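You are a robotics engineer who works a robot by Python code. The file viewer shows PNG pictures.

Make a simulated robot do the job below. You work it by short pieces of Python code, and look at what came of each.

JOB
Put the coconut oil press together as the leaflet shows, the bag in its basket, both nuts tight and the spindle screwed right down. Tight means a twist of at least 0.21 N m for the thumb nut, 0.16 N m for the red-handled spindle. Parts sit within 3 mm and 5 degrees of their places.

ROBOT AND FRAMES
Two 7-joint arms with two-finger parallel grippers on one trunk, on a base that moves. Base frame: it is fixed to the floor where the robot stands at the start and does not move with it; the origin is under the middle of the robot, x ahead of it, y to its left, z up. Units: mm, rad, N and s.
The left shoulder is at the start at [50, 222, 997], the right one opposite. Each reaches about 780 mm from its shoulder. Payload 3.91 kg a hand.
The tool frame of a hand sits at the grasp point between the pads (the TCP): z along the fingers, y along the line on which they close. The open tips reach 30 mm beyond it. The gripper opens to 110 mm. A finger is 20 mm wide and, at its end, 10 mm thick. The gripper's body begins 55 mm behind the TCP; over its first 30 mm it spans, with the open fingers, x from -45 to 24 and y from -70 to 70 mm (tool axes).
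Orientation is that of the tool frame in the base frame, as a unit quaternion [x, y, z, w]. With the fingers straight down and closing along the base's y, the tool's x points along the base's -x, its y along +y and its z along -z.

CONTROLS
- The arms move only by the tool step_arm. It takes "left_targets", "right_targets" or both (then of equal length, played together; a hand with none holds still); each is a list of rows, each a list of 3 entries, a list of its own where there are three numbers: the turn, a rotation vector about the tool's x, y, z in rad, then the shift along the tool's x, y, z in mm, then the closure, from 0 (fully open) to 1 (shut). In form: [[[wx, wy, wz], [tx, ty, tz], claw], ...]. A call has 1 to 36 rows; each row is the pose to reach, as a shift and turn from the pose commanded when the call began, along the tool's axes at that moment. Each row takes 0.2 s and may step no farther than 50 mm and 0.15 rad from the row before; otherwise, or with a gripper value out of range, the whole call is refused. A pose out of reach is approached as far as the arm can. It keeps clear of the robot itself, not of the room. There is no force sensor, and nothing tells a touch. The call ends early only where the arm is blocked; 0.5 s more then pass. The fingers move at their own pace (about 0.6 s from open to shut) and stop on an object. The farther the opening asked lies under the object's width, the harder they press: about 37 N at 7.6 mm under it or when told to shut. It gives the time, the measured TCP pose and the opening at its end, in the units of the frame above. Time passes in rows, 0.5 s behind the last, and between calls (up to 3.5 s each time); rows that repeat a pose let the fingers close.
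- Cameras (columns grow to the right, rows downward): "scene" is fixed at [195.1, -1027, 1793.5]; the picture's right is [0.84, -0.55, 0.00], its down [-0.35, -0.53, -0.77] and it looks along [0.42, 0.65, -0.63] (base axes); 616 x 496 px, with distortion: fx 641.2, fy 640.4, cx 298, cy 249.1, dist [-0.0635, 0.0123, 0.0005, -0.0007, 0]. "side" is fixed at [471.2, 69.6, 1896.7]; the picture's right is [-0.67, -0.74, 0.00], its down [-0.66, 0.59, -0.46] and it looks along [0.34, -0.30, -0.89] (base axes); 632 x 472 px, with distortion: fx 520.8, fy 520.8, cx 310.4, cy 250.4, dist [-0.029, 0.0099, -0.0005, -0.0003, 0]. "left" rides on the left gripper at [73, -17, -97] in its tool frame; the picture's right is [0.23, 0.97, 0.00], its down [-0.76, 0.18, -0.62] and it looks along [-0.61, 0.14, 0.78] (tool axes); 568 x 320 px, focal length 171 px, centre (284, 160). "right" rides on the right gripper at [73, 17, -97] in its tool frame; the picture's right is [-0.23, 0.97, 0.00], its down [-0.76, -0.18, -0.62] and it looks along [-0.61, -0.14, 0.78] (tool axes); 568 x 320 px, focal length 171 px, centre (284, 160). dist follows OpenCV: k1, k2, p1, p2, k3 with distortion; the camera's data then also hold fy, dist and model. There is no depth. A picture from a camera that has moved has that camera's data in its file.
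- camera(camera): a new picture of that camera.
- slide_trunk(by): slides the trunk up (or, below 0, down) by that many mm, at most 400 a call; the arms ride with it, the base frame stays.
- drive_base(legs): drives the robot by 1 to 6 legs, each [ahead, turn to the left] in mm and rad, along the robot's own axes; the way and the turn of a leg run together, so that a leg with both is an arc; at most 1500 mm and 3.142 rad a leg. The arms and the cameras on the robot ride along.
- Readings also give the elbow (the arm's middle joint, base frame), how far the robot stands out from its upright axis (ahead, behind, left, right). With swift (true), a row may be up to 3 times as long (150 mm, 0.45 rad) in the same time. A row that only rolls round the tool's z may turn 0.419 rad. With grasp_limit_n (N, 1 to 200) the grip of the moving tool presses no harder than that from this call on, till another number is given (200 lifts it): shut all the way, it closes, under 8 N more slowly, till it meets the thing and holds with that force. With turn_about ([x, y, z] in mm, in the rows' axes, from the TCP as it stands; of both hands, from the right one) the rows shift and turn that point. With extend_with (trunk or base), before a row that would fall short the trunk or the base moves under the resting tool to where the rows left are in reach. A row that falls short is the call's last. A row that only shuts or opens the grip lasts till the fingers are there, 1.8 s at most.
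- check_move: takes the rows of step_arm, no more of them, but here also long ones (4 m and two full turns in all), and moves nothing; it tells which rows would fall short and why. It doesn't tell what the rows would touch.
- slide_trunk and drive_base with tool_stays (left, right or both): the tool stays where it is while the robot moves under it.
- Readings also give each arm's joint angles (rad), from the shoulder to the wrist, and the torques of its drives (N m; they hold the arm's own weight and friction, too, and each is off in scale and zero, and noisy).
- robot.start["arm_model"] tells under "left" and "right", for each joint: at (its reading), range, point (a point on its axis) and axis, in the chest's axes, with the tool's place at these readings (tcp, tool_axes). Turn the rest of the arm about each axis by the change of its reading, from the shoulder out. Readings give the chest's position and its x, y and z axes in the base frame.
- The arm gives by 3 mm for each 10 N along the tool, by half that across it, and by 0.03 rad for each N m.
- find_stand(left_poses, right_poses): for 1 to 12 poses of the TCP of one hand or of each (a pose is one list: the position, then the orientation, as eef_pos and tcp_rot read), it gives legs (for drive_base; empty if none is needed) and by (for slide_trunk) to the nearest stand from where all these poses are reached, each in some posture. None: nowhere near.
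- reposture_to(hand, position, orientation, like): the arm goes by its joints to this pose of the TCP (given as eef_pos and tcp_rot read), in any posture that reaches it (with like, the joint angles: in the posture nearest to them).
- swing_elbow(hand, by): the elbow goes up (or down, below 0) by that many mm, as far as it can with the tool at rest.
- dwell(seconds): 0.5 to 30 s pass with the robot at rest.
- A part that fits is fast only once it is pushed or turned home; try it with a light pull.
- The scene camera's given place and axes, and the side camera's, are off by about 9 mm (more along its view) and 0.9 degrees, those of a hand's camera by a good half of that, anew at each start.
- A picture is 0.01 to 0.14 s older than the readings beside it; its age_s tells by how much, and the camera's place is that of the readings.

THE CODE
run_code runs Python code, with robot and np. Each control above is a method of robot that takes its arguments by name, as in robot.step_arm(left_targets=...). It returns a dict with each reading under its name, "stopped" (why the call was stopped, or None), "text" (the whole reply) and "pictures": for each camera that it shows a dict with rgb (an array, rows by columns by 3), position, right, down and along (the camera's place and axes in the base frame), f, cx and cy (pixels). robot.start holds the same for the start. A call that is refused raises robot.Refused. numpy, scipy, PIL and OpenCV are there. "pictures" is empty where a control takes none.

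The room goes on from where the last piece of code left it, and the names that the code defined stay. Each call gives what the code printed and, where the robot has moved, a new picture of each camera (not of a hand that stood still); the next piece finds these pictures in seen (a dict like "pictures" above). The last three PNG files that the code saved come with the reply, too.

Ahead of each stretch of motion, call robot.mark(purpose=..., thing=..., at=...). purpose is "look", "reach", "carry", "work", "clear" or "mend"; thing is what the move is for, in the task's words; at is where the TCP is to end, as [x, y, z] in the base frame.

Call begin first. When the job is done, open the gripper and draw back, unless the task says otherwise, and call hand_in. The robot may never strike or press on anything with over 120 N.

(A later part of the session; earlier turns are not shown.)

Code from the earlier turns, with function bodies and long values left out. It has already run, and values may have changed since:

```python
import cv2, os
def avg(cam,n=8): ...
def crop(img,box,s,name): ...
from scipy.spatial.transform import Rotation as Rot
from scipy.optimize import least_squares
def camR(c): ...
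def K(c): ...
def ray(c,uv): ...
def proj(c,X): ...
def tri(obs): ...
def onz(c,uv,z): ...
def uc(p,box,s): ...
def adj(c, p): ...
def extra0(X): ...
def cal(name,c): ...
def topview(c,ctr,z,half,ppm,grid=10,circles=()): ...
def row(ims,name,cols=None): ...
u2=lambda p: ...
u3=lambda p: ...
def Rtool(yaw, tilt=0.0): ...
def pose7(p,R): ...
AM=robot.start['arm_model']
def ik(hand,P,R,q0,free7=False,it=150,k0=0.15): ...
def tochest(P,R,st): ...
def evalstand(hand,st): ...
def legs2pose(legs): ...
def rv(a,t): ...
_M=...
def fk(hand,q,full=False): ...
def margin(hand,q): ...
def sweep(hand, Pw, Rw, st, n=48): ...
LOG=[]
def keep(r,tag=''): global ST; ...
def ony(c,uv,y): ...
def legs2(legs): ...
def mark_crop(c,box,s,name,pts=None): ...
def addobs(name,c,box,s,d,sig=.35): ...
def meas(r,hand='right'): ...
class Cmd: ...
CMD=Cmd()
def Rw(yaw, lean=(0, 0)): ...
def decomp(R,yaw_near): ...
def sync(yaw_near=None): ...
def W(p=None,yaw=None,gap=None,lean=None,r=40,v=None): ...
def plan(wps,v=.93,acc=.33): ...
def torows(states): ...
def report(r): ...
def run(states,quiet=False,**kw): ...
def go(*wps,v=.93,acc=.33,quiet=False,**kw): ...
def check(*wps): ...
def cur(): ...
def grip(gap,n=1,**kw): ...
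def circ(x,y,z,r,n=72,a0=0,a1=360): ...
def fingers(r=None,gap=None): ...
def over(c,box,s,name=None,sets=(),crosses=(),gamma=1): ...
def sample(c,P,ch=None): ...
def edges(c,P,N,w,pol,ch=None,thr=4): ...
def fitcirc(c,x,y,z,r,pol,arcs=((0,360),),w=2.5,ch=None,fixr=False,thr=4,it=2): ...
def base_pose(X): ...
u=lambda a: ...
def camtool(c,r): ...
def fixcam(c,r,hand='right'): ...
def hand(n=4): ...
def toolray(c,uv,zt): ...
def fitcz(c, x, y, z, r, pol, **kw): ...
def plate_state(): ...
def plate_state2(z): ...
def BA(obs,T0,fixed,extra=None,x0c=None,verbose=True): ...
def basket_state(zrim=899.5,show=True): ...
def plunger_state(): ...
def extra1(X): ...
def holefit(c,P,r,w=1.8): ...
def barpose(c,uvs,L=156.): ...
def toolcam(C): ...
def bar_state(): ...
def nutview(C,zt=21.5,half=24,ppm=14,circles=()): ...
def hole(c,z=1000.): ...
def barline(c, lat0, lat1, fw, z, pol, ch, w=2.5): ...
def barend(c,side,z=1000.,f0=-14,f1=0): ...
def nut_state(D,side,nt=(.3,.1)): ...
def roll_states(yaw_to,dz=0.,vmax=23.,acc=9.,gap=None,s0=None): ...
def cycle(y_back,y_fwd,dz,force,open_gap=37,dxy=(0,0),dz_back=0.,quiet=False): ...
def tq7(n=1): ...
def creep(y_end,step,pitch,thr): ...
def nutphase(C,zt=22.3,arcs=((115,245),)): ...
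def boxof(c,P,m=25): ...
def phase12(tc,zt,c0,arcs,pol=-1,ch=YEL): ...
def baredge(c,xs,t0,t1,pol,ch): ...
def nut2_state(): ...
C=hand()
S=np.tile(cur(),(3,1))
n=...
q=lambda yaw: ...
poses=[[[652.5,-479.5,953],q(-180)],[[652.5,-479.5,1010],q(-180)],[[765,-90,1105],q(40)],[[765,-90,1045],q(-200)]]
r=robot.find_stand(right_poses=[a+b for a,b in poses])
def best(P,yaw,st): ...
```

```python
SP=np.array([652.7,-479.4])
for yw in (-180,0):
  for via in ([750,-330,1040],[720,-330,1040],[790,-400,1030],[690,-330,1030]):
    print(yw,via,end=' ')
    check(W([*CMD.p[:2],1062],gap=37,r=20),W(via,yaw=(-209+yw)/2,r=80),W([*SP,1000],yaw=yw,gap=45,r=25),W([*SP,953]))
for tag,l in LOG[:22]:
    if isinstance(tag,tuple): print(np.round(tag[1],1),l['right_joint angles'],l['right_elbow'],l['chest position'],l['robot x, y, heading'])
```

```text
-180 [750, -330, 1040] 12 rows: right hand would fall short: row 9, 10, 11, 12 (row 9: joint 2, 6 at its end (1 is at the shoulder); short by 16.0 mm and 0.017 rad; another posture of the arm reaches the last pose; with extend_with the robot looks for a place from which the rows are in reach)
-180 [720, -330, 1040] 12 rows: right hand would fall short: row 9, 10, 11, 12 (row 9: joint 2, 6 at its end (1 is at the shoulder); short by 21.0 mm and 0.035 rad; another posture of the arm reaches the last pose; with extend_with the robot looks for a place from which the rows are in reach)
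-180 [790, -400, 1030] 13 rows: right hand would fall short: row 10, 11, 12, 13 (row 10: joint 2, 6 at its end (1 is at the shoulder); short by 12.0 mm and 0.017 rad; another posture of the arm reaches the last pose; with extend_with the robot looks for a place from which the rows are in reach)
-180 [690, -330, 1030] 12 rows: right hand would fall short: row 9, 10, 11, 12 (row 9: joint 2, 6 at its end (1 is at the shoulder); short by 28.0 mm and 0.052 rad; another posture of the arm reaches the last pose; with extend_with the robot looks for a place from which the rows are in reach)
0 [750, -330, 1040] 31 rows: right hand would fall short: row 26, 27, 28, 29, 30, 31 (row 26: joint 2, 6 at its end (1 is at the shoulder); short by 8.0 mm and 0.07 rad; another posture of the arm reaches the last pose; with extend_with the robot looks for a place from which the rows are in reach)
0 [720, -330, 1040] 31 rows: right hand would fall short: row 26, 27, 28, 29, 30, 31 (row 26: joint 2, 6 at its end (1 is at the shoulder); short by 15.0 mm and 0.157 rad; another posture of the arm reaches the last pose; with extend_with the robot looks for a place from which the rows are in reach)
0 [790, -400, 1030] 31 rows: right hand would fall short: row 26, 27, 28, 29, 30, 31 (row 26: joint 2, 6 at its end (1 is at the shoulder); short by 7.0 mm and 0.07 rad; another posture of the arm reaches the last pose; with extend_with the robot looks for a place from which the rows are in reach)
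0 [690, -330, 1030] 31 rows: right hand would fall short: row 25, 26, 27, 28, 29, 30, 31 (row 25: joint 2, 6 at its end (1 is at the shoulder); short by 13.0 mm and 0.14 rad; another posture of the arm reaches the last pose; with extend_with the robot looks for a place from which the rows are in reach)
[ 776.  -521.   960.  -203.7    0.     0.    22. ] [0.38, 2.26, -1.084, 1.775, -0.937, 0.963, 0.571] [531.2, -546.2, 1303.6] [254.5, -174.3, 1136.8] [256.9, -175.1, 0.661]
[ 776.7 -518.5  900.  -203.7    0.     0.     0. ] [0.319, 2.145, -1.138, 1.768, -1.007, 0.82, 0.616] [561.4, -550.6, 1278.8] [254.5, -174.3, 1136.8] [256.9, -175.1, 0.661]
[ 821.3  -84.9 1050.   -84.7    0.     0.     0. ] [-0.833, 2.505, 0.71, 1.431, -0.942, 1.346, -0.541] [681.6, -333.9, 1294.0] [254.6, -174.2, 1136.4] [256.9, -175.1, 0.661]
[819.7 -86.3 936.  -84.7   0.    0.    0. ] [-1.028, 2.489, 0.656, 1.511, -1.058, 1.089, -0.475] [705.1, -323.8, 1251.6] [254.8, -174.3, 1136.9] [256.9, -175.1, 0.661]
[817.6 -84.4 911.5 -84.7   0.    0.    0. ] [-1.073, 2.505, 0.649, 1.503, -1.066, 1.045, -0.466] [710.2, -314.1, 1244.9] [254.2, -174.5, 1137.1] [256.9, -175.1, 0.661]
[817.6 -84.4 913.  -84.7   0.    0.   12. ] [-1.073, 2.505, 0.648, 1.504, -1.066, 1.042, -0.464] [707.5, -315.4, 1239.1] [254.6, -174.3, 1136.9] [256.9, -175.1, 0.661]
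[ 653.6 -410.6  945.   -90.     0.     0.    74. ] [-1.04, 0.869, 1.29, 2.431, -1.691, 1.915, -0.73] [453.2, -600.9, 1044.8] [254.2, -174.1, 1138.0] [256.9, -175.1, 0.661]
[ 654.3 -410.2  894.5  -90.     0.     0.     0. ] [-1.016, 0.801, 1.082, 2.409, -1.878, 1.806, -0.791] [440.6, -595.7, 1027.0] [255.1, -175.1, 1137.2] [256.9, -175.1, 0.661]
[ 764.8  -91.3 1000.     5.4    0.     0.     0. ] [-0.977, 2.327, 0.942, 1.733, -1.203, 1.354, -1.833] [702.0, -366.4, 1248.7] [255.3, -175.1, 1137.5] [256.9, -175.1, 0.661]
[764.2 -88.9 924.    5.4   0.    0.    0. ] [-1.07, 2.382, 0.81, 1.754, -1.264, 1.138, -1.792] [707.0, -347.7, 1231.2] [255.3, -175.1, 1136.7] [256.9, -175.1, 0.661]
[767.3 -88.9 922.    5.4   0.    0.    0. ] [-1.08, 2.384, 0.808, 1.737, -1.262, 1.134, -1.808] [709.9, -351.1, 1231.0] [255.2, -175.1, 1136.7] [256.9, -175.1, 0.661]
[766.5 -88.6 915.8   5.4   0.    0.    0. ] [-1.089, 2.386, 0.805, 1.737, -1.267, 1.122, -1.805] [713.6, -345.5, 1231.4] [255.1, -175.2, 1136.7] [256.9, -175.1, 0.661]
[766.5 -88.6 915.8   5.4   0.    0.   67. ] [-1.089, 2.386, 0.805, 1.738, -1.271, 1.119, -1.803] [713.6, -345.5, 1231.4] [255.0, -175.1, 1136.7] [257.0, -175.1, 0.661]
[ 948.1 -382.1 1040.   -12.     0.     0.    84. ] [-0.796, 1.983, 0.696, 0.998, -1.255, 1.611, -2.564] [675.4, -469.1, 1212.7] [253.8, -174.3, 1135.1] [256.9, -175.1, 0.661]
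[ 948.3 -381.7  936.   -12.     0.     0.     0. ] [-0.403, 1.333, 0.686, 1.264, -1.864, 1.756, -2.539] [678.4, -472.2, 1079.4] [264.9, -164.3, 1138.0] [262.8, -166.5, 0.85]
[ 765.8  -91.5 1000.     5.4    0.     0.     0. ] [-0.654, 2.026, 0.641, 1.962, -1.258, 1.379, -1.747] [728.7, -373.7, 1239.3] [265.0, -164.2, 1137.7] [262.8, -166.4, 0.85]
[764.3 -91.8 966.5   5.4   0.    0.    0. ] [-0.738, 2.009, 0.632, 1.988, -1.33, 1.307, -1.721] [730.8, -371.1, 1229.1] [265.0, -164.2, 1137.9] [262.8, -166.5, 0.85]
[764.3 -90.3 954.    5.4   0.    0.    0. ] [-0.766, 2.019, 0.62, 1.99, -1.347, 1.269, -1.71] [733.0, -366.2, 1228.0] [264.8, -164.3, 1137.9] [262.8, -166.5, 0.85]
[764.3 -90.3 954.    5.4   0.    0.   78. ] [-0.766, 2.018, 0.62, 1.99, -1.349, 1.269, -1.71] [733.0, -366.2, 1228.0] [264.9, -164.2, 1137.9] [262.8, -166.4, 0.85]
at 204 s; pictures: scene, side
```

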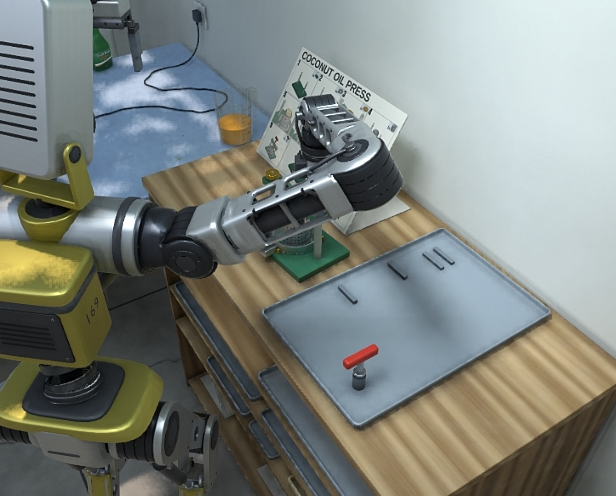

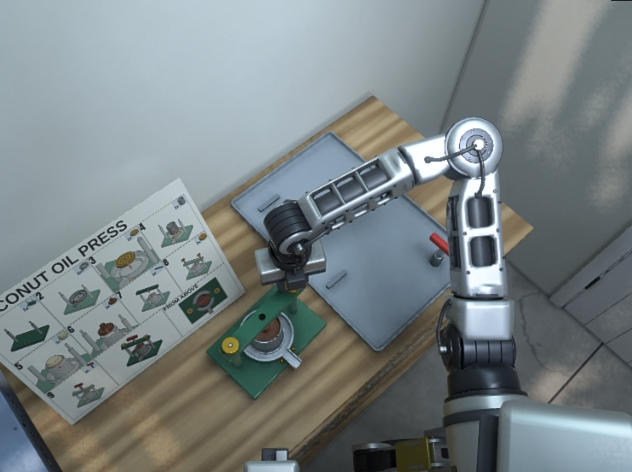

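```python
def lst(P,yaw,st,n=36):
    res=sweep('right',np.array(P,float),Rw(yaw,np.zeros(2)),st,n=n)
    for m,qq,el in res: print('   ',round(m,2),qq.round(2),el.round(0))
for P in ([772,-168,1060],[730,-300,1040],[690,-400,1010],[652.7,-479.4,1000],[652.7,-479.4,953]):
    print(P);lst(P,-180,(264,-164,48.7,1138))
```

```text
[772, -168, 1060]
    0.44 [ 0.05  2.13 -0.01  2.02 -1.04  1.37  1.23] [ 662. -431. 1296.]
    0.5 [ 0.04  1.98  0.1   2.02 -1.14  1.51  1.3 ] [ 678. -441. 1260.]
    0.36 [-0.04  1.84  0.27  2.02 -1.23  1.65  1.36] [ 693. -444. 1221.]
    0.22 [-0.38  1.71  0.69  2.02 -1.31  1.79  1.4 ] [ 707. -441. 1182.]
    0.12 [ 2.77  1.43 -2.45  2.02 -1.31  1.79  1.4 ] [ 707. -441. 1182.]
    0.07 [ 1.49  1.47 -1.09  2.02 -1.39  1.94  1.44] [ 717. -431. 1144.]
    0.03 [ 2.46 -0.37  2.11  2.02  0.84  1.16 -0.42] [ 519.  -73. 1352.]
    0.12 [ 2.58 -0.28  2.25  2.02  0.7   1.06 -0.3 ] [ 521. -105. 1378.]
    0.19 [ 2.7  -0.18  2.37  2.02  0.53  0.97 -0.15] [ 526. -141. 1398.]
    0.09 [ 2.79 -0.07  2.48  2.02  0.34  0.91  0.02] [ 533. -179. 1412.]
    0.0 [-0.03  2.56 -0.25  2.02 -0.66  1.03  0.92] [ 607. -364. 1384.]
    0.15 [ 0.01  2.42 -0.17  2.02 -0.8   1.13  1.04] [ 625. -391. 1359.]
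    0.29 [ 0.04  2.27 -0.1   2.02 -0.93  1.25  1.15] [ 644. -414. 1330.]
[730, -300, 1040]
    0.33 [ 0.94  2.24 -0.85  2.27 -1.16  1.47  1.  ] [ 560. -532. 1250.]
    0.39 [ 1.15  2.14 -0.95  2.27 -1.23  1.62  1.06] [ 573. -542. 1209.]
    0.23 [ 1.41  2.06 -1.1   2.27 -1.29  1.77  1.11] [ 588. -543. 1166.]
    0.08 [ 1.74  2.   -1.31  2.27 -1.35  1.93  1.15] [ 603. -537. 1125.]
    0.07 [ 1.5  -0.09  1.15  2.27  1.35  1.93 -1.35] [ 653.  -43. 1124.]
    0.23 [ 1.64 -0.15  1.25  2.27  1.3   1.78 -1.31] [ 640.  -34. 1166.]
    0.21 [ 1.8  -0.19  1.35  2.27  1.23  1.62 -1.26] [ 625.  -32. 1208.]
    0.18 [ 1.95 -0.22  1.46  2.27  1.16  1.47 -1.2 ] [ 610.  -38. 1250.]
    0.17 [ 2.11 -0.23  1.58  2.27  1.08  1.33 -1.13] [ 595.  -52. 1290.]
    0.18 [ 2.27 -0.22  1.69  2.27  0.99  1.19 -1.05] [ 580.  -73. 1326.]
    0.21 [ 2.43 -0.19  1.8   2.27  0.87  1.06 -0.94] [ 566. -101. 1359.]
    0.25 [ 2.58 -0.15  1.9   2.27  0.73  0.95 -0.81] [ 553. -134. 1386.]
    0.24 [ 2.73 -0.09  2.    2.27  0.56  0.85 -0.65] [ 542. -172. 1407.]
    0.1 [ 2.87 -0.02  2.09  2.27  0.36  0.78 -0.45] [ 533. -213. 1422.]
    0.11 [ 0.61  2.45 -0.78  2.27 -0.99  1.19  0.84] [ 537. -492. 1327.]
    0.22 [ 0.77  2.34 -0.8   2.27 -1.08  1.33  0.93] [ 548. -516. 1290.]
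[690, -400, 1010]
    0.04 [ 1.37  2.53 -1.27  2.34 -1.33  1.59  0.68] [ 454. -567. 1191.]
    0.08 [ 1.56  2.49 -1.31  2.34 -1.38  1.75  0.72] [ 464. -571. 1146.]
    0.1 [ 1.75  2.45 -1.36  2.34 -1.44  1.91  0.74] [ 477. -569. 1103.]
    0.12 [ 1.45  0.27  1.28  2.34  1.43  1.88 -1.76] [ 723. -128. 1109.]
    0.28 [ 1.6   0.23  1.32  2.34  1.38  1.72 -1.74] [ 718. -117. 1152.]
    0.44 [ 1.76  0.2   1.36  2.34  1.32  1.57 -1.7 ] [ 708. -112. 1197.]
    0.57 [ 1.92  0.17  1.4   2.34  1.25  1.41 -1.65] [ 695. -114. 1240.]
    0.55 [ 2.08  0.14  1.45  2.34  1.17  1.26 -1.6 ] [ 678. -123. 1282.]
    0.53 [ 2.24  0.13  1.51  2.34  1.08  1.11 -1.52] [ 659. -139. 1320.]
    0.53 [ 2.4   0.12  1.56  2.34  0.97  0.97 -1.42] [ 637. -161. 1353.]
    0.41 [ 2.55  0.13  1.61  2.34  0.82  0.84 -1.29] [ 614. -189. 1381.]
    0.25 [ 2.71  0.14  1.67  2.34  0.64  0.73 -1.12] [ 590. -221. 1403.]
    0.09 [ 2.87  0.16  1.72  2.34  0.41  0.65 -0.9 ] [ 566. -256. 1418.]
[652.7, -479.4, 1000]
    0.02 [ 1.27  0.63  1.41  2.27  1.54  1.99 -2.03] [ 753. -235. 1073.]
    0.18 [ 1.46  0.61  1.38  2.27  1.48  1.83 -2.02] [ 757. -221. 1115.]
    0.34 [ 1.64  0.57  1.36  2.27  1.41  1.67 -2.  ] [ 755. -211. 1159.]
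    0.5 [ 1.82  0.54  1.34  2.27  1.34  1.51 -1.97] [ 748. -207. 1203.]
    0.65 [ 1.99  0.5   1.33  2.27  1.27  1.36 -1.93] [ 735. -208. 1246.]
    0.8 [ 2.16  0.47  1.33  2.27  1.18  1.21 -1.87] [ 716. -215. 1286.]
    0.63 [ 2.33  0.43  1.34  2.27  1.08  1.06 -1.8 ] [ 694. -226. 1323.]
    0.47 [ 2.5   0.39  1.35  2.27  0.96  0.92 -1.7 ] [ 667. -243. 1355.]
    0.3 [ 2.66  0.36  1.37  2.27  0.8   0.8  -1.56] [ 637. -263. 1381.]
    0.14 [ 2.82  0.33  1.39  2.27  0.6   0.7  -1.38] [ 605. -288. 1400.]
[652.7, -479.4, 953]
    0.09 [ 1.19  0.57  1.6   2.28  1.7   1.92 -1.98] [ 744. -223. 1047.]
    0.25 [ 1.37  0.57  1.58  2.28  1.63  1.76 -2.  ] [ 752. -214. 1090.]
    0.41 [ 1.56  0.57  1.55  2.28  1.56  1.6  -2.  ] [ 755. -210. 1135.]
    0.57 [ 1.74  0.56  1.53  2.28  1.49  1.44 -2.  ] [ 753. -211. 1180.]
    0.73 [ 1.93  0.56  1.51  2.28  1.42  1.28 -1.98] [ 744. -218. 1224.]
    0.86 [ 2.11  0.55  1.49  2.28  1.34  1.12 -1.95] [ 730. -229. 1265.]
    0.68 [ 2.29  0.53  1.48  2.28  1.25  0.96 -1.9 ] [ 712. -246. 1302.]
    0.5 [ 2.47  0.52  1.46  2.28  1.13  0.81 -1.82] [ 688. -266. 1335.]
    0.32 [ 2.65  0.5   1.45  2.28  0.98  0.67 -1.7 ] [ 661. -291. 1361.]
    0.14 [ 2.82  0.48  1.45  2.28  0.77  0.55 -1.52] [ 631. -317. 1381.]
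at 204 s; pictures: none, as the robot has not moved
```

```python
def best2(P,yaw,st):
    res=sweep('right',np.array(P,float),Rw(yaw,np.zeros(2)),st,n=90)
    S=np.array([st[0],st[1]])+Rot.from_euler('z',st[2],degrees=True).apply([*_M['right'][0][1][:2],0])[:2]
    d=np.array(P[:2])-S
    res=[x for x in res if x[2][2]>st[3]-0 and x[1][1]>1. and (d[0]*(x[2][1]-S[1])-d[1]*(x[2][0]-S[0]))<60*np.linalg.norm(d)]
    if not res: return None
    return max(res,key=lambda x:x[0])
for hd in (40,36,32,28,24):
  for zc in (1138,1200):
    st=(262,-165,hd,zc);o=[]
    for P in ([652.5,-479.5,953],[652.5,-479.5,1010],[690,-330,1090],[765,-90,1105],[765,-90,1045]):
        b=best2(P,-180,st);o.append('  -- ' if b is None else f'{b[0]:.2f}/el{b[2][2]:.0f}/q1 {b[1][0]:.2f} q2 {b[1][1]:.2f}')
    print(hd,zc,o)
```

```text
40 1138 ['0.05/el1143/q1 1.55 q2 2.52', '0.07/el1148/q1 1.55 q2 2.50', '0.39/el1257/q1 0.84 q2 2.17', '0.30/el1273/q1 -0.80 q2 2.27', '0.31/el1264/q1 -0.83 q2 2.26']
40 1200 ['0.15/el1356/q1 0.73 q2 2.42', '0.05/el1206/q1 1.54 q2 2.52', '0.47/el1283/q1 0.99 q2 2.08', '0.31/el1325/q1 -0.84 q2 2.26', '0.47/el1241/q1 1.83 q2 1.00']
36 1138 ['0.17/el1143/q1 1.55 q2 2.39', '0.19/el1152/q1 1.53 q2 2.38', '0.43/el1273/q1 0.62 q2 2.13', '0.22/el1266/q1 -0.92 q2 2.35', '0.21/el1268/q1 -0.90 q2 2.36']
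36 1200 ['0.25/el1312/q1 0.93 q2 2.32', '0.17/el1206/q1 1.54 q2 2.39', '0.52/el1298/q1 0.74 q2 2.01', '0.21/el1329/q1 -0.90 q2 2.36', '0.18/el1316/q1 -0.97 q2 2.37']
32 1138 ['0.30/el1141/q1 1.56 q2 2.26', '0.30/el1171/q1 1.42 q2 2.26', '0.45/el1273/q1 0.41 q2 2.06', '0.12/el1259/q1 -1.02 q2 2.44', '0.12/el1258/q1 -1.01 q2 2.44']
32 1200 ['0.36/el1275/q1 1.09 q2 2.21', '0.30/el1203/q1 1.55 q2 2.26', '0.57/el1311/q1 0.43 q2 1.98', '0.13/el1319/q1 -1.01 q2 2.44', '0.09/el1317/q1 -1.02 q2 2.48']
28 1138 ['0.43/el1154/q1 1.47 q2 2.13', '0.41/el1189/q1 1.28 q2 2.16', '0.49/el1286/q1 0.17 q2 2.08', '0.03/el1252/q1 -1.10 q2 2.54', '0.04/el1248/q1 -1.09 q2 2.53']
28 1200 ['0.48/el1249/q1 1.18 q2 2.09', '0.44/el1217/q1 1.46 q2 2.13', '0.58/el1321/q1 0.12 q2 1.99', '0.04/el1309/q1 -1.10 q2 2.53', '0.01/el1305/q1 -1.11 q2 2.56']
24 1138 ['0.55/el1184/q1 1.20 q2 2.02', '0.47/el1221/q1 0.99 q2 2.09', '0.48/el1282/q1 -0.09 q2 2.06', '  -- ', '  -- ']
24 1200 ['0.60/el1222/q1 1.33 q2 1.96', '0.55/el1245/q1 1.20 q2 2.02', '0.58/el1314/q1 -0.20 q2 1.97', '  -- ', '  -- ']
at 204 s; pictures: none, as the robot has not moved
```

```python
out=[]
for d in (-90,-60,-30,0,20):
  for hd in (42,39,36,33):
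    hm=np.radians((48.7+hd)/2);st=(264+d*np.cos(hm),-164+d*np.sin(hm),hd,1138);o=[]
    for P in ([652.5,-479.5,953],[652.5,-479.5,1010],[765,-90,1105],[765,-90,1045]):
        b=best2(P,-180,st);o.append(0 if b is None else round(b[0],2))
    print(d,hd,np.round(st[:2]),o)
```

```text
-90 42 [ 201. -228.] [np.float64(0.32), np.float64(0.32), np.float64(0.13), np.float64(0.14)]
-90 39 [ 199. -226.] [np.float64(0.42), np.float64(0.38), np.float64(0.06), np.float64(0.06)]
-90 36 [ 197. -225.] [np.float64(0.51), np.float64(0.45), 0, 0]
-90 33 [ 196. -223.] [np.float64(0.57), np.float64(0.51), 0, 0]
-60 42 [ 222. -207.] [np.float64(0.2), np.float64(0.22), np.float64(0.21), np.float64(0.21)]
-60 39 [ 221. -206.] [np.float64(0.3), np.float64(0.3), np.float64(0.14), np.float64(0.13)]
-60 36 [ 220. -204.] [np.float64(0.4), np.float64(0.38), np.float64(0.07), np.float64(0.08)]
-60 33 [ 219. -203.] [np.float64(0.49), np.float64(0.44), 0, np.float64(0.01)]
-30 42 [ 243. -185.] [np.float64(0.09), np.float64(0.1), np.float64(0.29), np.float64(0.27)]
-30 39 [ 242. -185.] [np.float64(0.18), np.float64(0.2), np.float64(0.21), np.float64(0.21)]
-30 36 [ 242. -184.] [np.float64(0.28), np.float64(0.28), np.float64(0.15), np.float64(0.15)]
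-30 33 [ 241. -184.] [np.float64(0.38), np.float64(0.37), np.float64(0.08), np.float64(0.09)]
0 42 [ 264. -164.] [0, 0, np.float64(0.35), np.float64(0.4)]
0 39 [ 264. -164.] [np.float64(0.07), np.float64(0.08), np.float64(0.27), np.float64(0.29)]
0 36 [ 264. -164.] [np.float64(0.16), np.float64(0.18), np.float64(0.22), np.float64(0.21)]
0 33 [ 264. -164.] [np.float64(0.26), np.float64(0.27), np.float64(0.14), np.float64(0.16)]
20 42 [ 278. -150.] [0, 0, np.float64(0.39), np.float64(0.46)]
20 39 [ 278. -150.] [0, np.float64(0.02), np.float64(0.33), np.float64(0.32)]
20 36 [ 279. -151.] [np.float64(0.09), np.float64(0.12), np.float64(0.26), np.float64(0.25)]
20 33 [ 279. -151.] [np.float64(0.18), np.float64(0.2), np.float64(0.18), np.float64(0.2)]
at 204 s; pictures: none, as the robot has not moved
```

```python
robot.mark(purpose='clear',thing='second thumb nut',at=[*CMD.p[:2],1062])
s=cur();s[6]=42
CMD.gap=42
st=plan([W([*CMD.p[:2],1062],yaw=-200)])
CMD.gap=0
r=run(np.vstack([s,st]))
robot.mark(purpose='reach',thing='red-handled spindle',at=[*SP,953])
r=robot.drive_base(legs=[[0,np.radians(-14.7)]]);keep(r);print(r['stopped'],r['robot x, y, heading'])
sync(-215);report(r);CMD.gap=42
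```

```text
5 rows
t=205.9 stop=None pos=[ 771.5 -167.3 1064.5] d=[-0.26 -0.14  2.5 ] yaw=-200.04 dyaw=-0.04 lean=[0.02 0.11] gap=42.6 chest=[264.0, -163.7, 1137.8]
  q=[0.049, 2.084, 0.031, 2.018, -1.068, 1.428, 1.604] tq=[4.68, 7.64, 7.5, -2.11, 0.07, 0.11, -0.05] el=[671.3, -435.3, 1285.2]
None [265.4, -165.8, 0.592]
t=207.5 stop=None pos=[ 754.8 -299.  1062.3] d=[0. 0. 0.] yaw=-214.91 dyaw=0.00 lean=[0.03 0.11] gap=42.6 chest=[264.0, -163.8, 1137.8]
  q=[0.047, 2.084, 0.031, 2.018, -1.068, 1.426, 1.604] tq=[5.57, 7.83, 7.24, -2.06, -0.02, 0.08, -0.01] el=[584.4, -530.0, 1284.7]
at 207 s; pictures: scene, right, left, side
```

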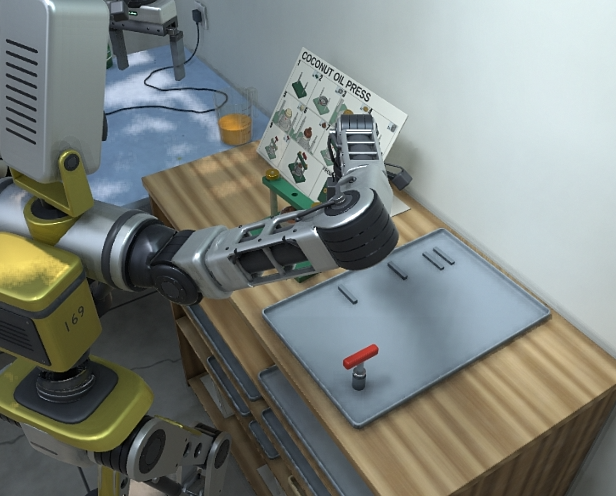

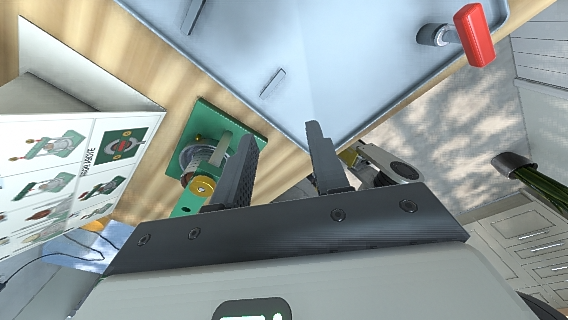

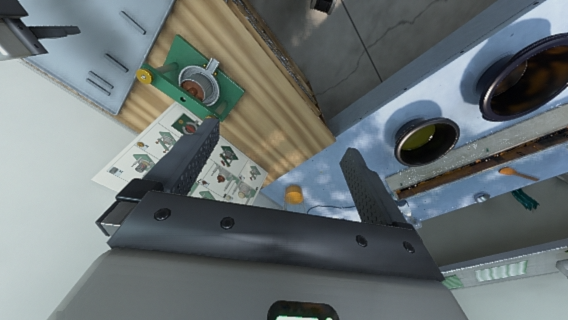

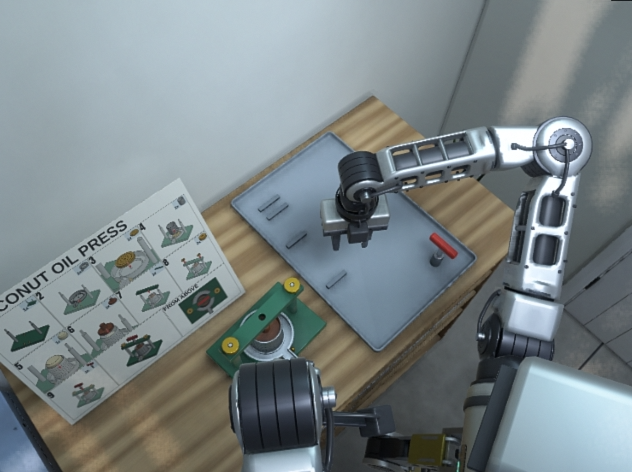

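```python
C=hand(6);c=cal('right',C)
def handle_pts(ctr,yaw,zt=950,L=33,Wd=8.5,T=17):
    a,b=np.r_[u(yaw),0],np.r_[u(yaw+90),0];c0=np.r_[ctr,zt]
    top=[c0+a*t+b*s for t in np.linspace(-L,L,23) for s in(-Wd,Wd)]+[c0+a*t+b*s for t in(-L,L) for s in np.linspace(-Wd,Wd,7)]
    return np.array(top),np.array(top)-[0,0,T],np.array([np.r_[ctr,z] for z in np.arange(864,935,4)])
hp=handle_pts(SP,-1.3)
s1=cal('side',avg('side',6));c1=cal('scene',avg('scene',6))
row([over(c,(405,0,505,80),8,sets=hp),over(s1,(410,220,470,280),10,sets=hp),over(c1,(330,335,390,395),10,sets=hp)],'a.png',2)
for yw in (-181.3,-1.3):
    print(yw)
    check(W([*SP,990],yaw=yw,gap=45,r=25),W([*SP,953]))
    check(W([*SP,990],yaw=yw,gap=45,r=25),W([*SP,953],r=0),W([*SP,1010],r=20),W([700,-300,1110],yaw=(yw+50)/2,r=80),W([765,-90,1110],yaw=50,r=20),W([765,-90,1050]))
```

```text
-181.3
9 rows: every row is in reach
40 rows: every row is in reach
-1.3
31 rows: every row is in reach
42 rows: every row is in reach
at 207 s; pictures: scene, side, a.png
```

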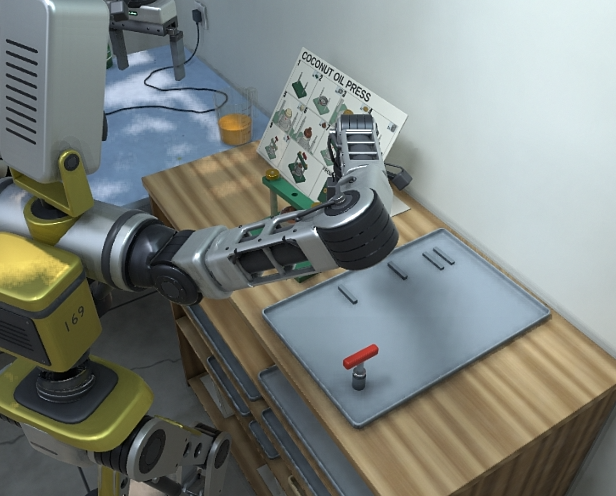

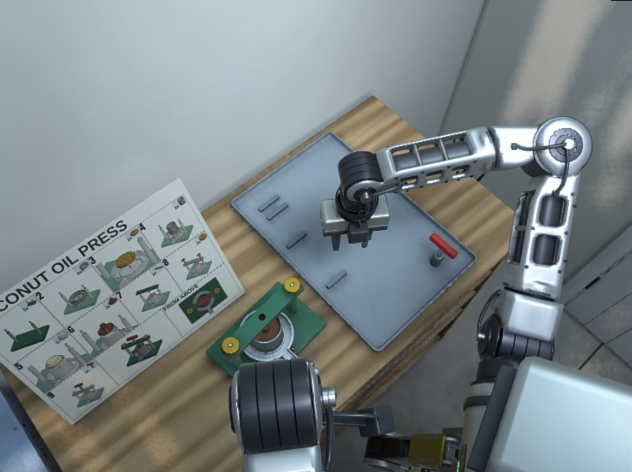

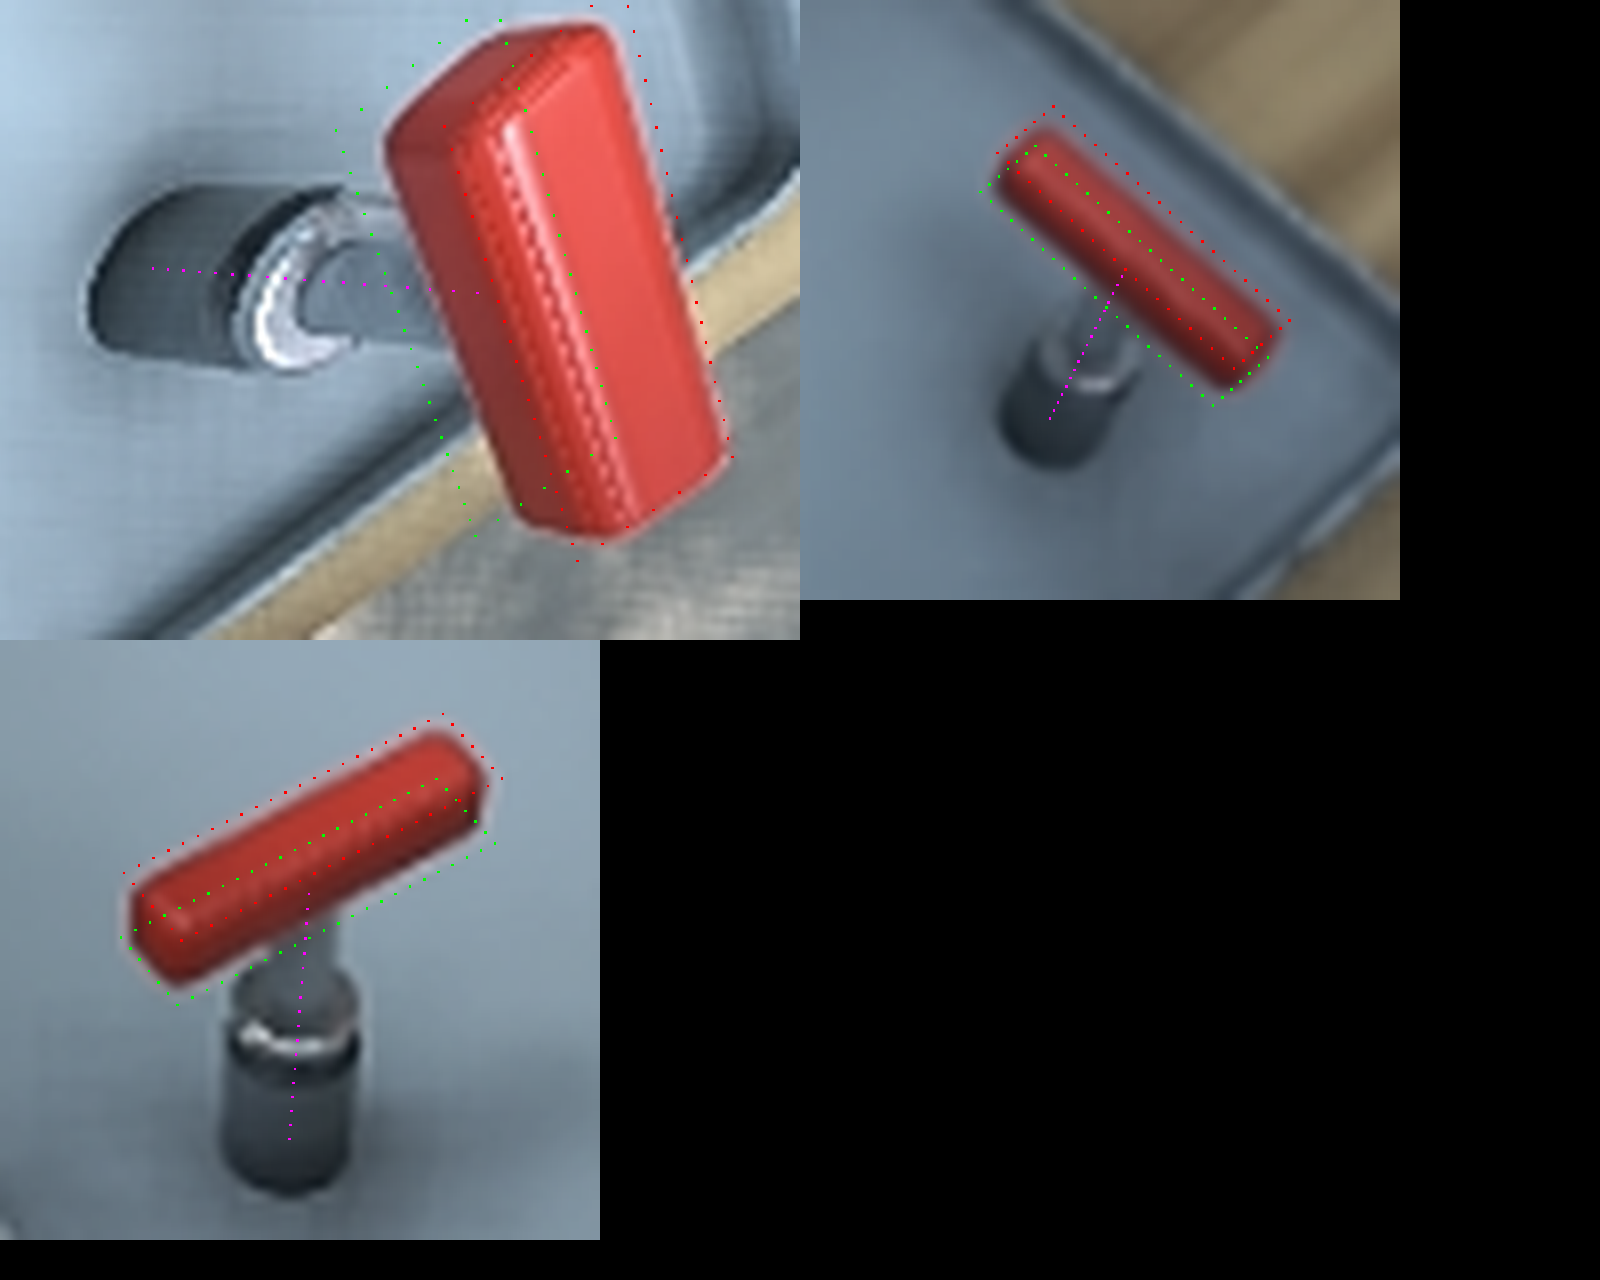

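```python
row([over(s1,(120,235,235,375),7),over(c,(0,110,150,265),6)],'a.png')
# fit the handle: rounded box silhouettes in three views
from scipy.spatial import ConvexHull
def redcontour(cc,box):
    a=cc['rgb'][box[1]:box[3],box[0]:box[2]].astype(np.float32);k=8
    m=cv2.resize((a[...,0]-a[...,1])/(a.sum(2)+30),None,fx=k,fy=k,interpolation=cv2.INTER_CUBIC)
    th=(np.percentile(m[m>.12],40)+np.median(m[m<.05]))/2
    cs,_=cv2.findContours((m>th).astype(np.uint8),cv2.RETR_EXTERNAL,cv2.CHAIN_APPROX_NONE);cs=max(cs,key=cv2.contourArea)[:,0,:]
    return (cs[::6]+.5)/k-.5+box[:2]
def hmodel(v):
    x,y,z,yw,L,Wd,T,ch=v;pts=[]
    for sx in(-1,1):
      for sy in(-1,1):
        for sz in(-1,1):
            for d in([0,1,1],[1,0,1],[1,1,0]): pts.append(np.array([sx*(L-ch*d[0]),sy*(Wd-ch*d[1]),sz*(T-ch*d[2])]))
    return Rot.from_euler('z',yw,degrees=True).apply(np.array(pts))+[x,y,z]
def hres(v,obs):
    P=hmodel(v);o=[]
    for cc,E,w in obs:
        H=ConvexHull(proj(cc,P)).equations;o.append(w*(E@H[:,:2].T+H[:,2]).max(1))
    return np.concatenate(o)
obs=[(c,redcontour(c,(440,0,505,80)),1),(s1,redcontour(s1,(415,220,470,270)),1),(c1,redcontour(c1,(335,335,390,380)),1)]
s=least_squares(hres,[*SP,943,-1,32,7,7,2],args=(obs,),loss='soft_l1',f_scale=.3);print(s.x,np.median(np.abs(s.fun)));HV=s.x.copy()
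```

```text
[ 651.42 -479.84  943.68    0.03   32.96    7.31    8.21    2.54] 0.1619469355849219
at 207 s; pictures: a.png
```

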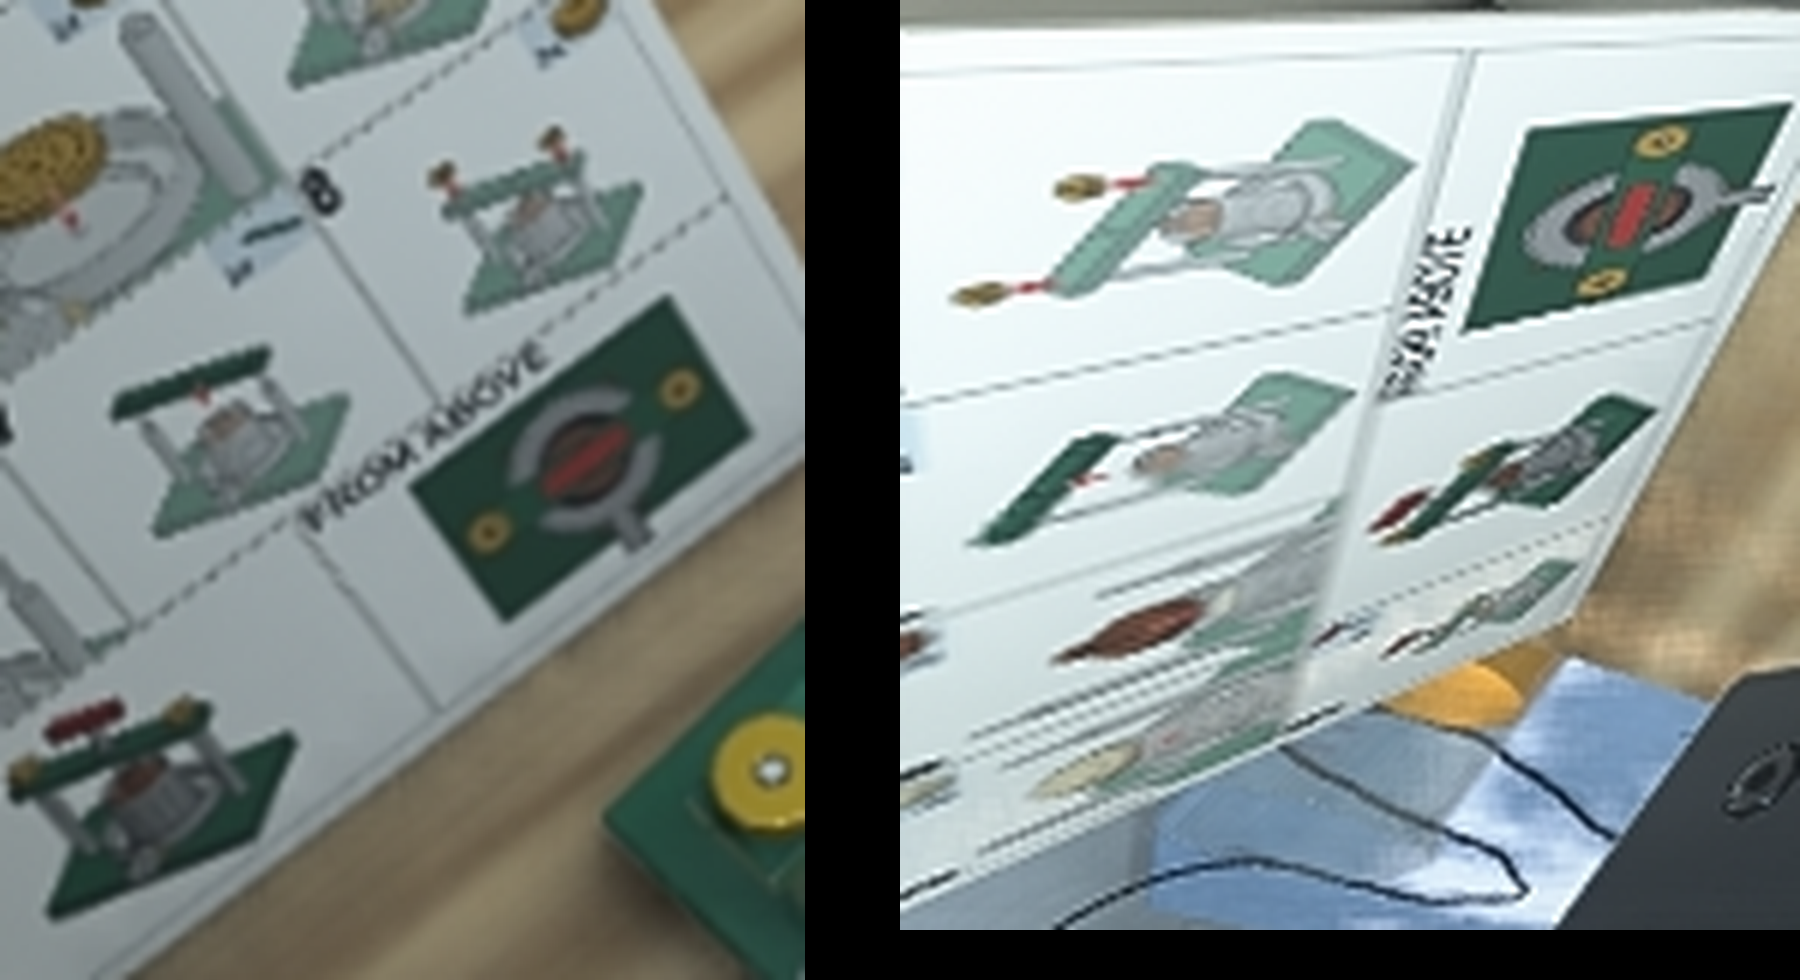

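```python
SP=HV[:2].copy()
wps=[W([SP[0]+12,SP[1]+20,1015],yaw=-182,gap=34,lean=[0,0],r=30),W([*SP,990],yaw=-180)]
r=check(*wps)
if 'every row' in r['text']:
    robot.mark(purpose='reach',thing='red-handled spindle',at=[*SP,958])
    r=go(*wps)
    C=hand(6);c=cal('right',C)
    topview(c,SP,951,45,9,circles=[(*SP,6)]).save('a.png')
```

```text
8 rows: every row is in reach
8 rows
t=209.4 stop=None pos=[ 650.5 -477.1  990.6] d=[-0.92  2.74  0.6 ] yaw=-180.00 dyaw=0.00 lean=[ 0.34 -0.11] gap=34.6 chest=[264.1, -163.8, 1137.8]
  q=[0.983, 2.452, -1.199, 2.306, -1.248, 1.255, 0.476] tq=[-3.99, 4.62, 7.1, -1.48, -0.06, 0.11, 0.08] el=[393.3, -588.0, 1263.4]
at 209 s; pictures: scene, right, side, a.png
```

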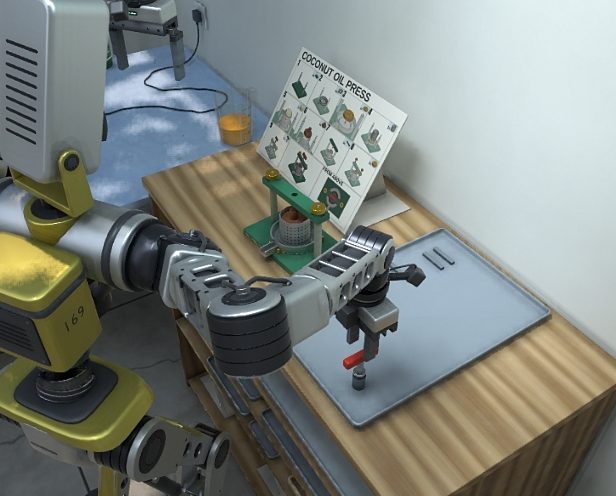

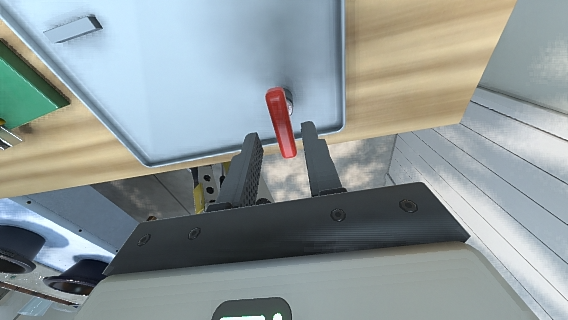

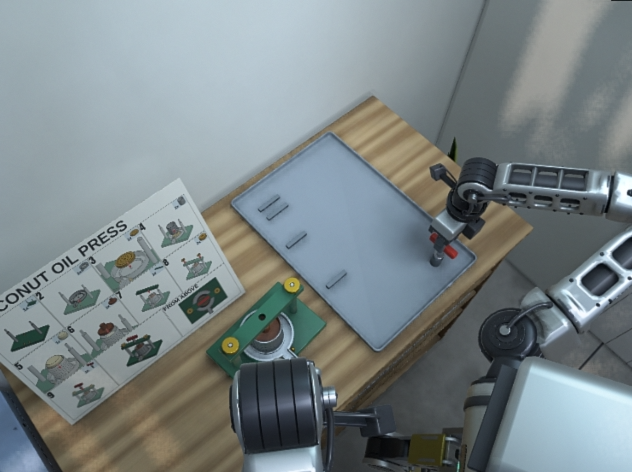

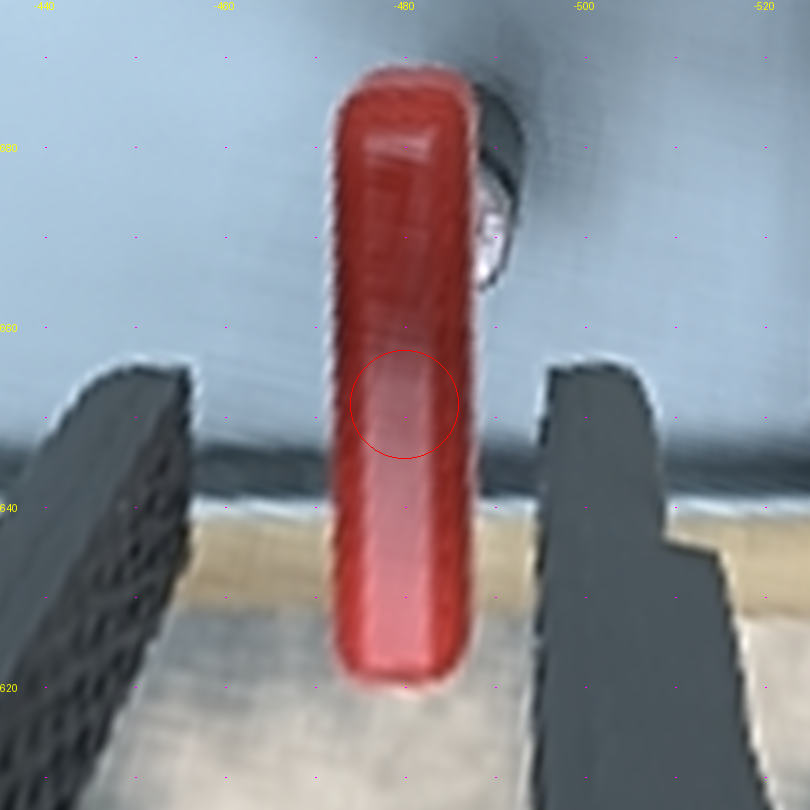

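```python
E=redcontour(c,(255,75,310,170));obs2=obs+[(c,E,1.5)]
s=least_squares(hres,HV,args=(obs2,),loss='soft_l1',f_scale=.3);print(s.x,np.median(np.abs(s.fun)));HV2=s.x.copy()
f=lambda v:hres(np.r_[v[0],v[1],HV2[2],v[2],HV2[4:]],[(c,E,1)])
s=least_squares(f,[*HV2[:2],0],loss='soft_l1',f_scale=.3);print(s.x,np.median(np.abs(s.fun)))
p,R=C['tool'];print(p,p+R@[0,0,14]);HH=s.x.copy()
```

```text
[ 652.3  -479.22  944.61   -0.06   32.7     7.09    8.42    2.42] 0.27303006591262147
[ 652.48 -479.13   -0.17] 0.1373716411392536
[ 650.79 -477.27  990.68] [ 650.81 -477.2   976.68]
at 209 s; pictures: none, as the robot has not moved
```

```python
tg=CMD.p[:2]+.9*np.array([1.7,-1.9])
st=plan([W([*tg,958],yaw=-180.1,gap=28)]);s=st[-1].copy();s[6]=0
r=run(np.vstack([st,st[-1],s]),grasp_limit_n=25)
C=hand(6);c=cal('right',C);tc=toolcam(C)
row([nutview(C,7,45,9,circles=[(0,0,6)]),over(c,(240,70,330,190),7)],'a.png')
```

```text
5 rows
t=211.3 stop=None pos=[ 653.  -480.4  958.7] d=[0.05 1.15 0.7 ] yaw=-179.89 dyaw=0.21 lean=[-0.11  0.23] gap=15.5 chest=[264.1, -163.7, 1137.8]
  q=[0.96, 2.405, -1.304, 2.306, -1.339, 1.162, 0.503] tq=[-3.7, 4.7, 6.71, -0.95, -0.18, 0.22, 0.03] el=[410.5, -592.0, 1261.6]
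at 211 s; pictures: scene, right, side, a.png
```

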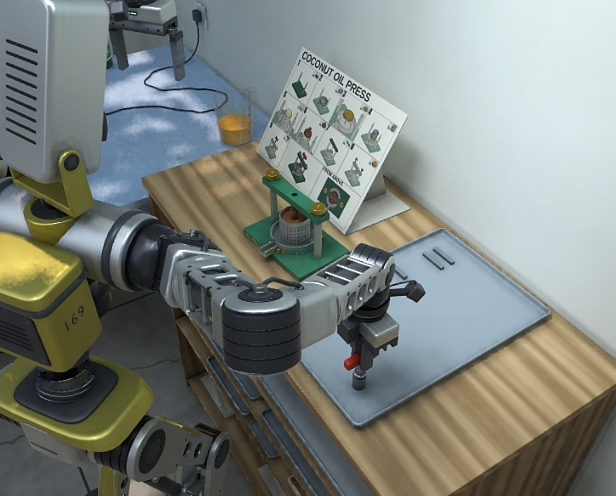

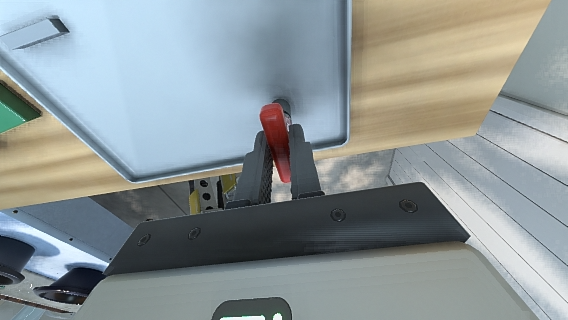

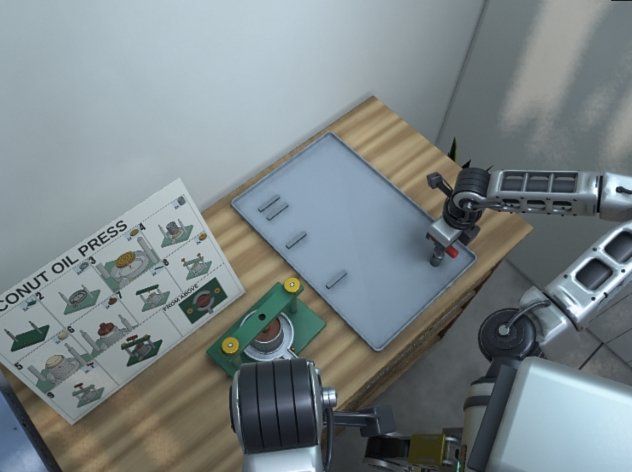

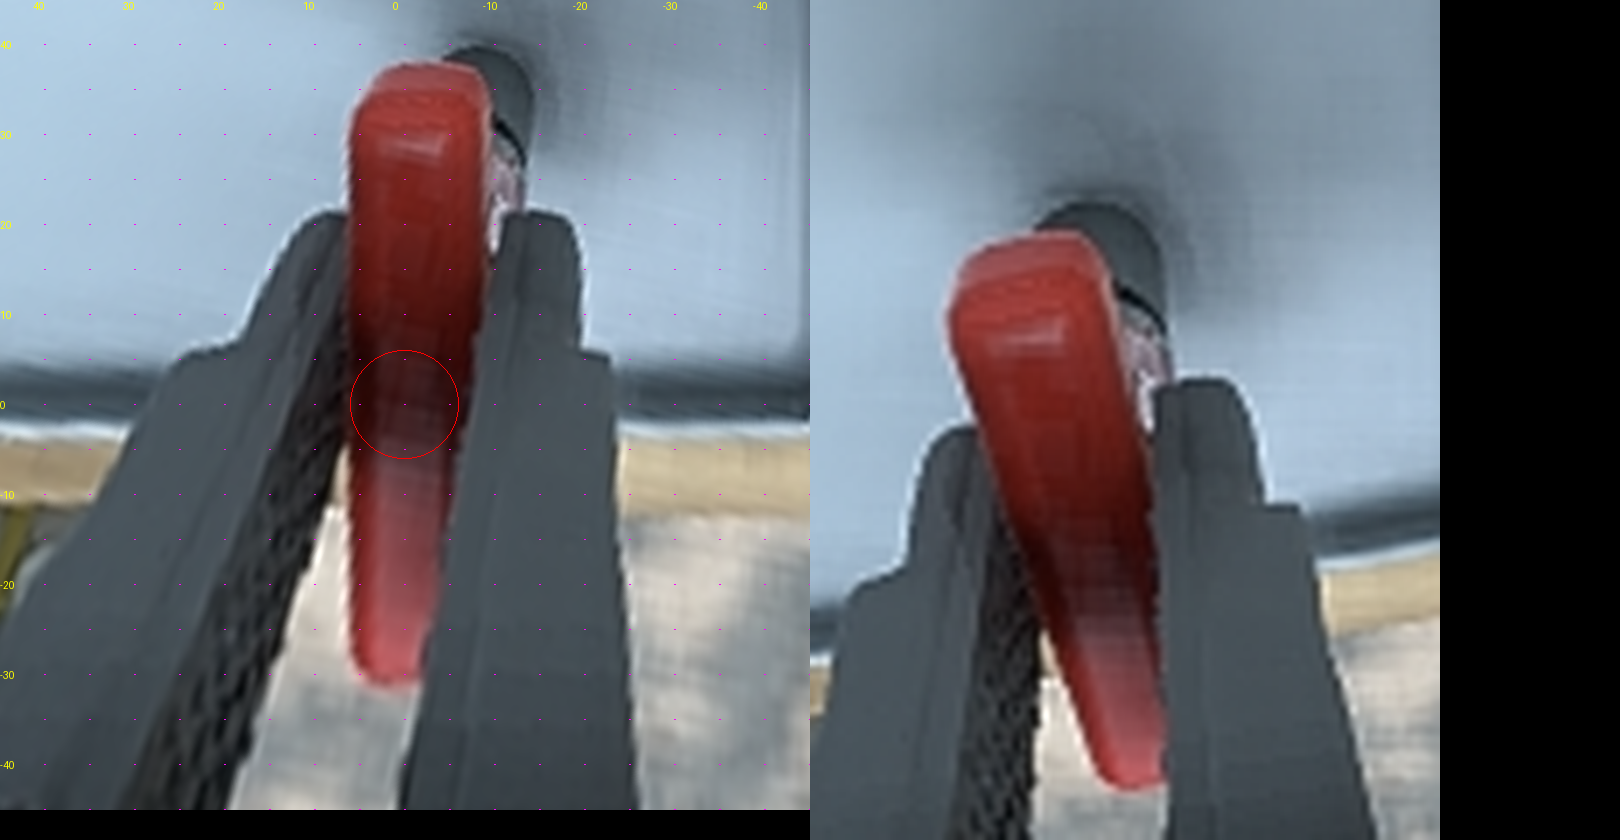

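```python
robot.mark(purpose='carry',thing='red-handled spindle',at=[765,-90,1075])
r=go(W([*CMD.p[:2],1020]),v=.4,acc=.2)
C=hand(6);c=cal('right',C);p,R=C['tool']
s1=cal('side',avg('side',8));c1=cal('scene',avg('scene',8))
ax=np.array([p+R@[0,0,t] for t in range(10,101,10)])
row([over(c1,(330,320,390,395),11,sets=[ax]),over(s1,(410,205,470,280),11,sets=[ax]),over(c,(250,85,310,160),11,sets=[ax])],'a.png')
```

```text
5 rows
t=212.7 stop=None pos=[ 655.6 -482.6 1020.1] d=[ 2.65 -1.05  0.1 ] yaw=-179.89 dyaw=0.21 lean=[-0.23  0.23] gap=15.5 chest=[265.3, -164.2, 1134.9]
  q=[1.04, 2.447, -1.107, 2.262, -1.197, 1.4, 0.466] tq=[-3.92, 4.02, 7.37, -1.8, 0.1, 0.11, -0.01] el=[393.5, -593.3, 1252.6]
at 213 s; pictures: scene, right, side, a.png
```

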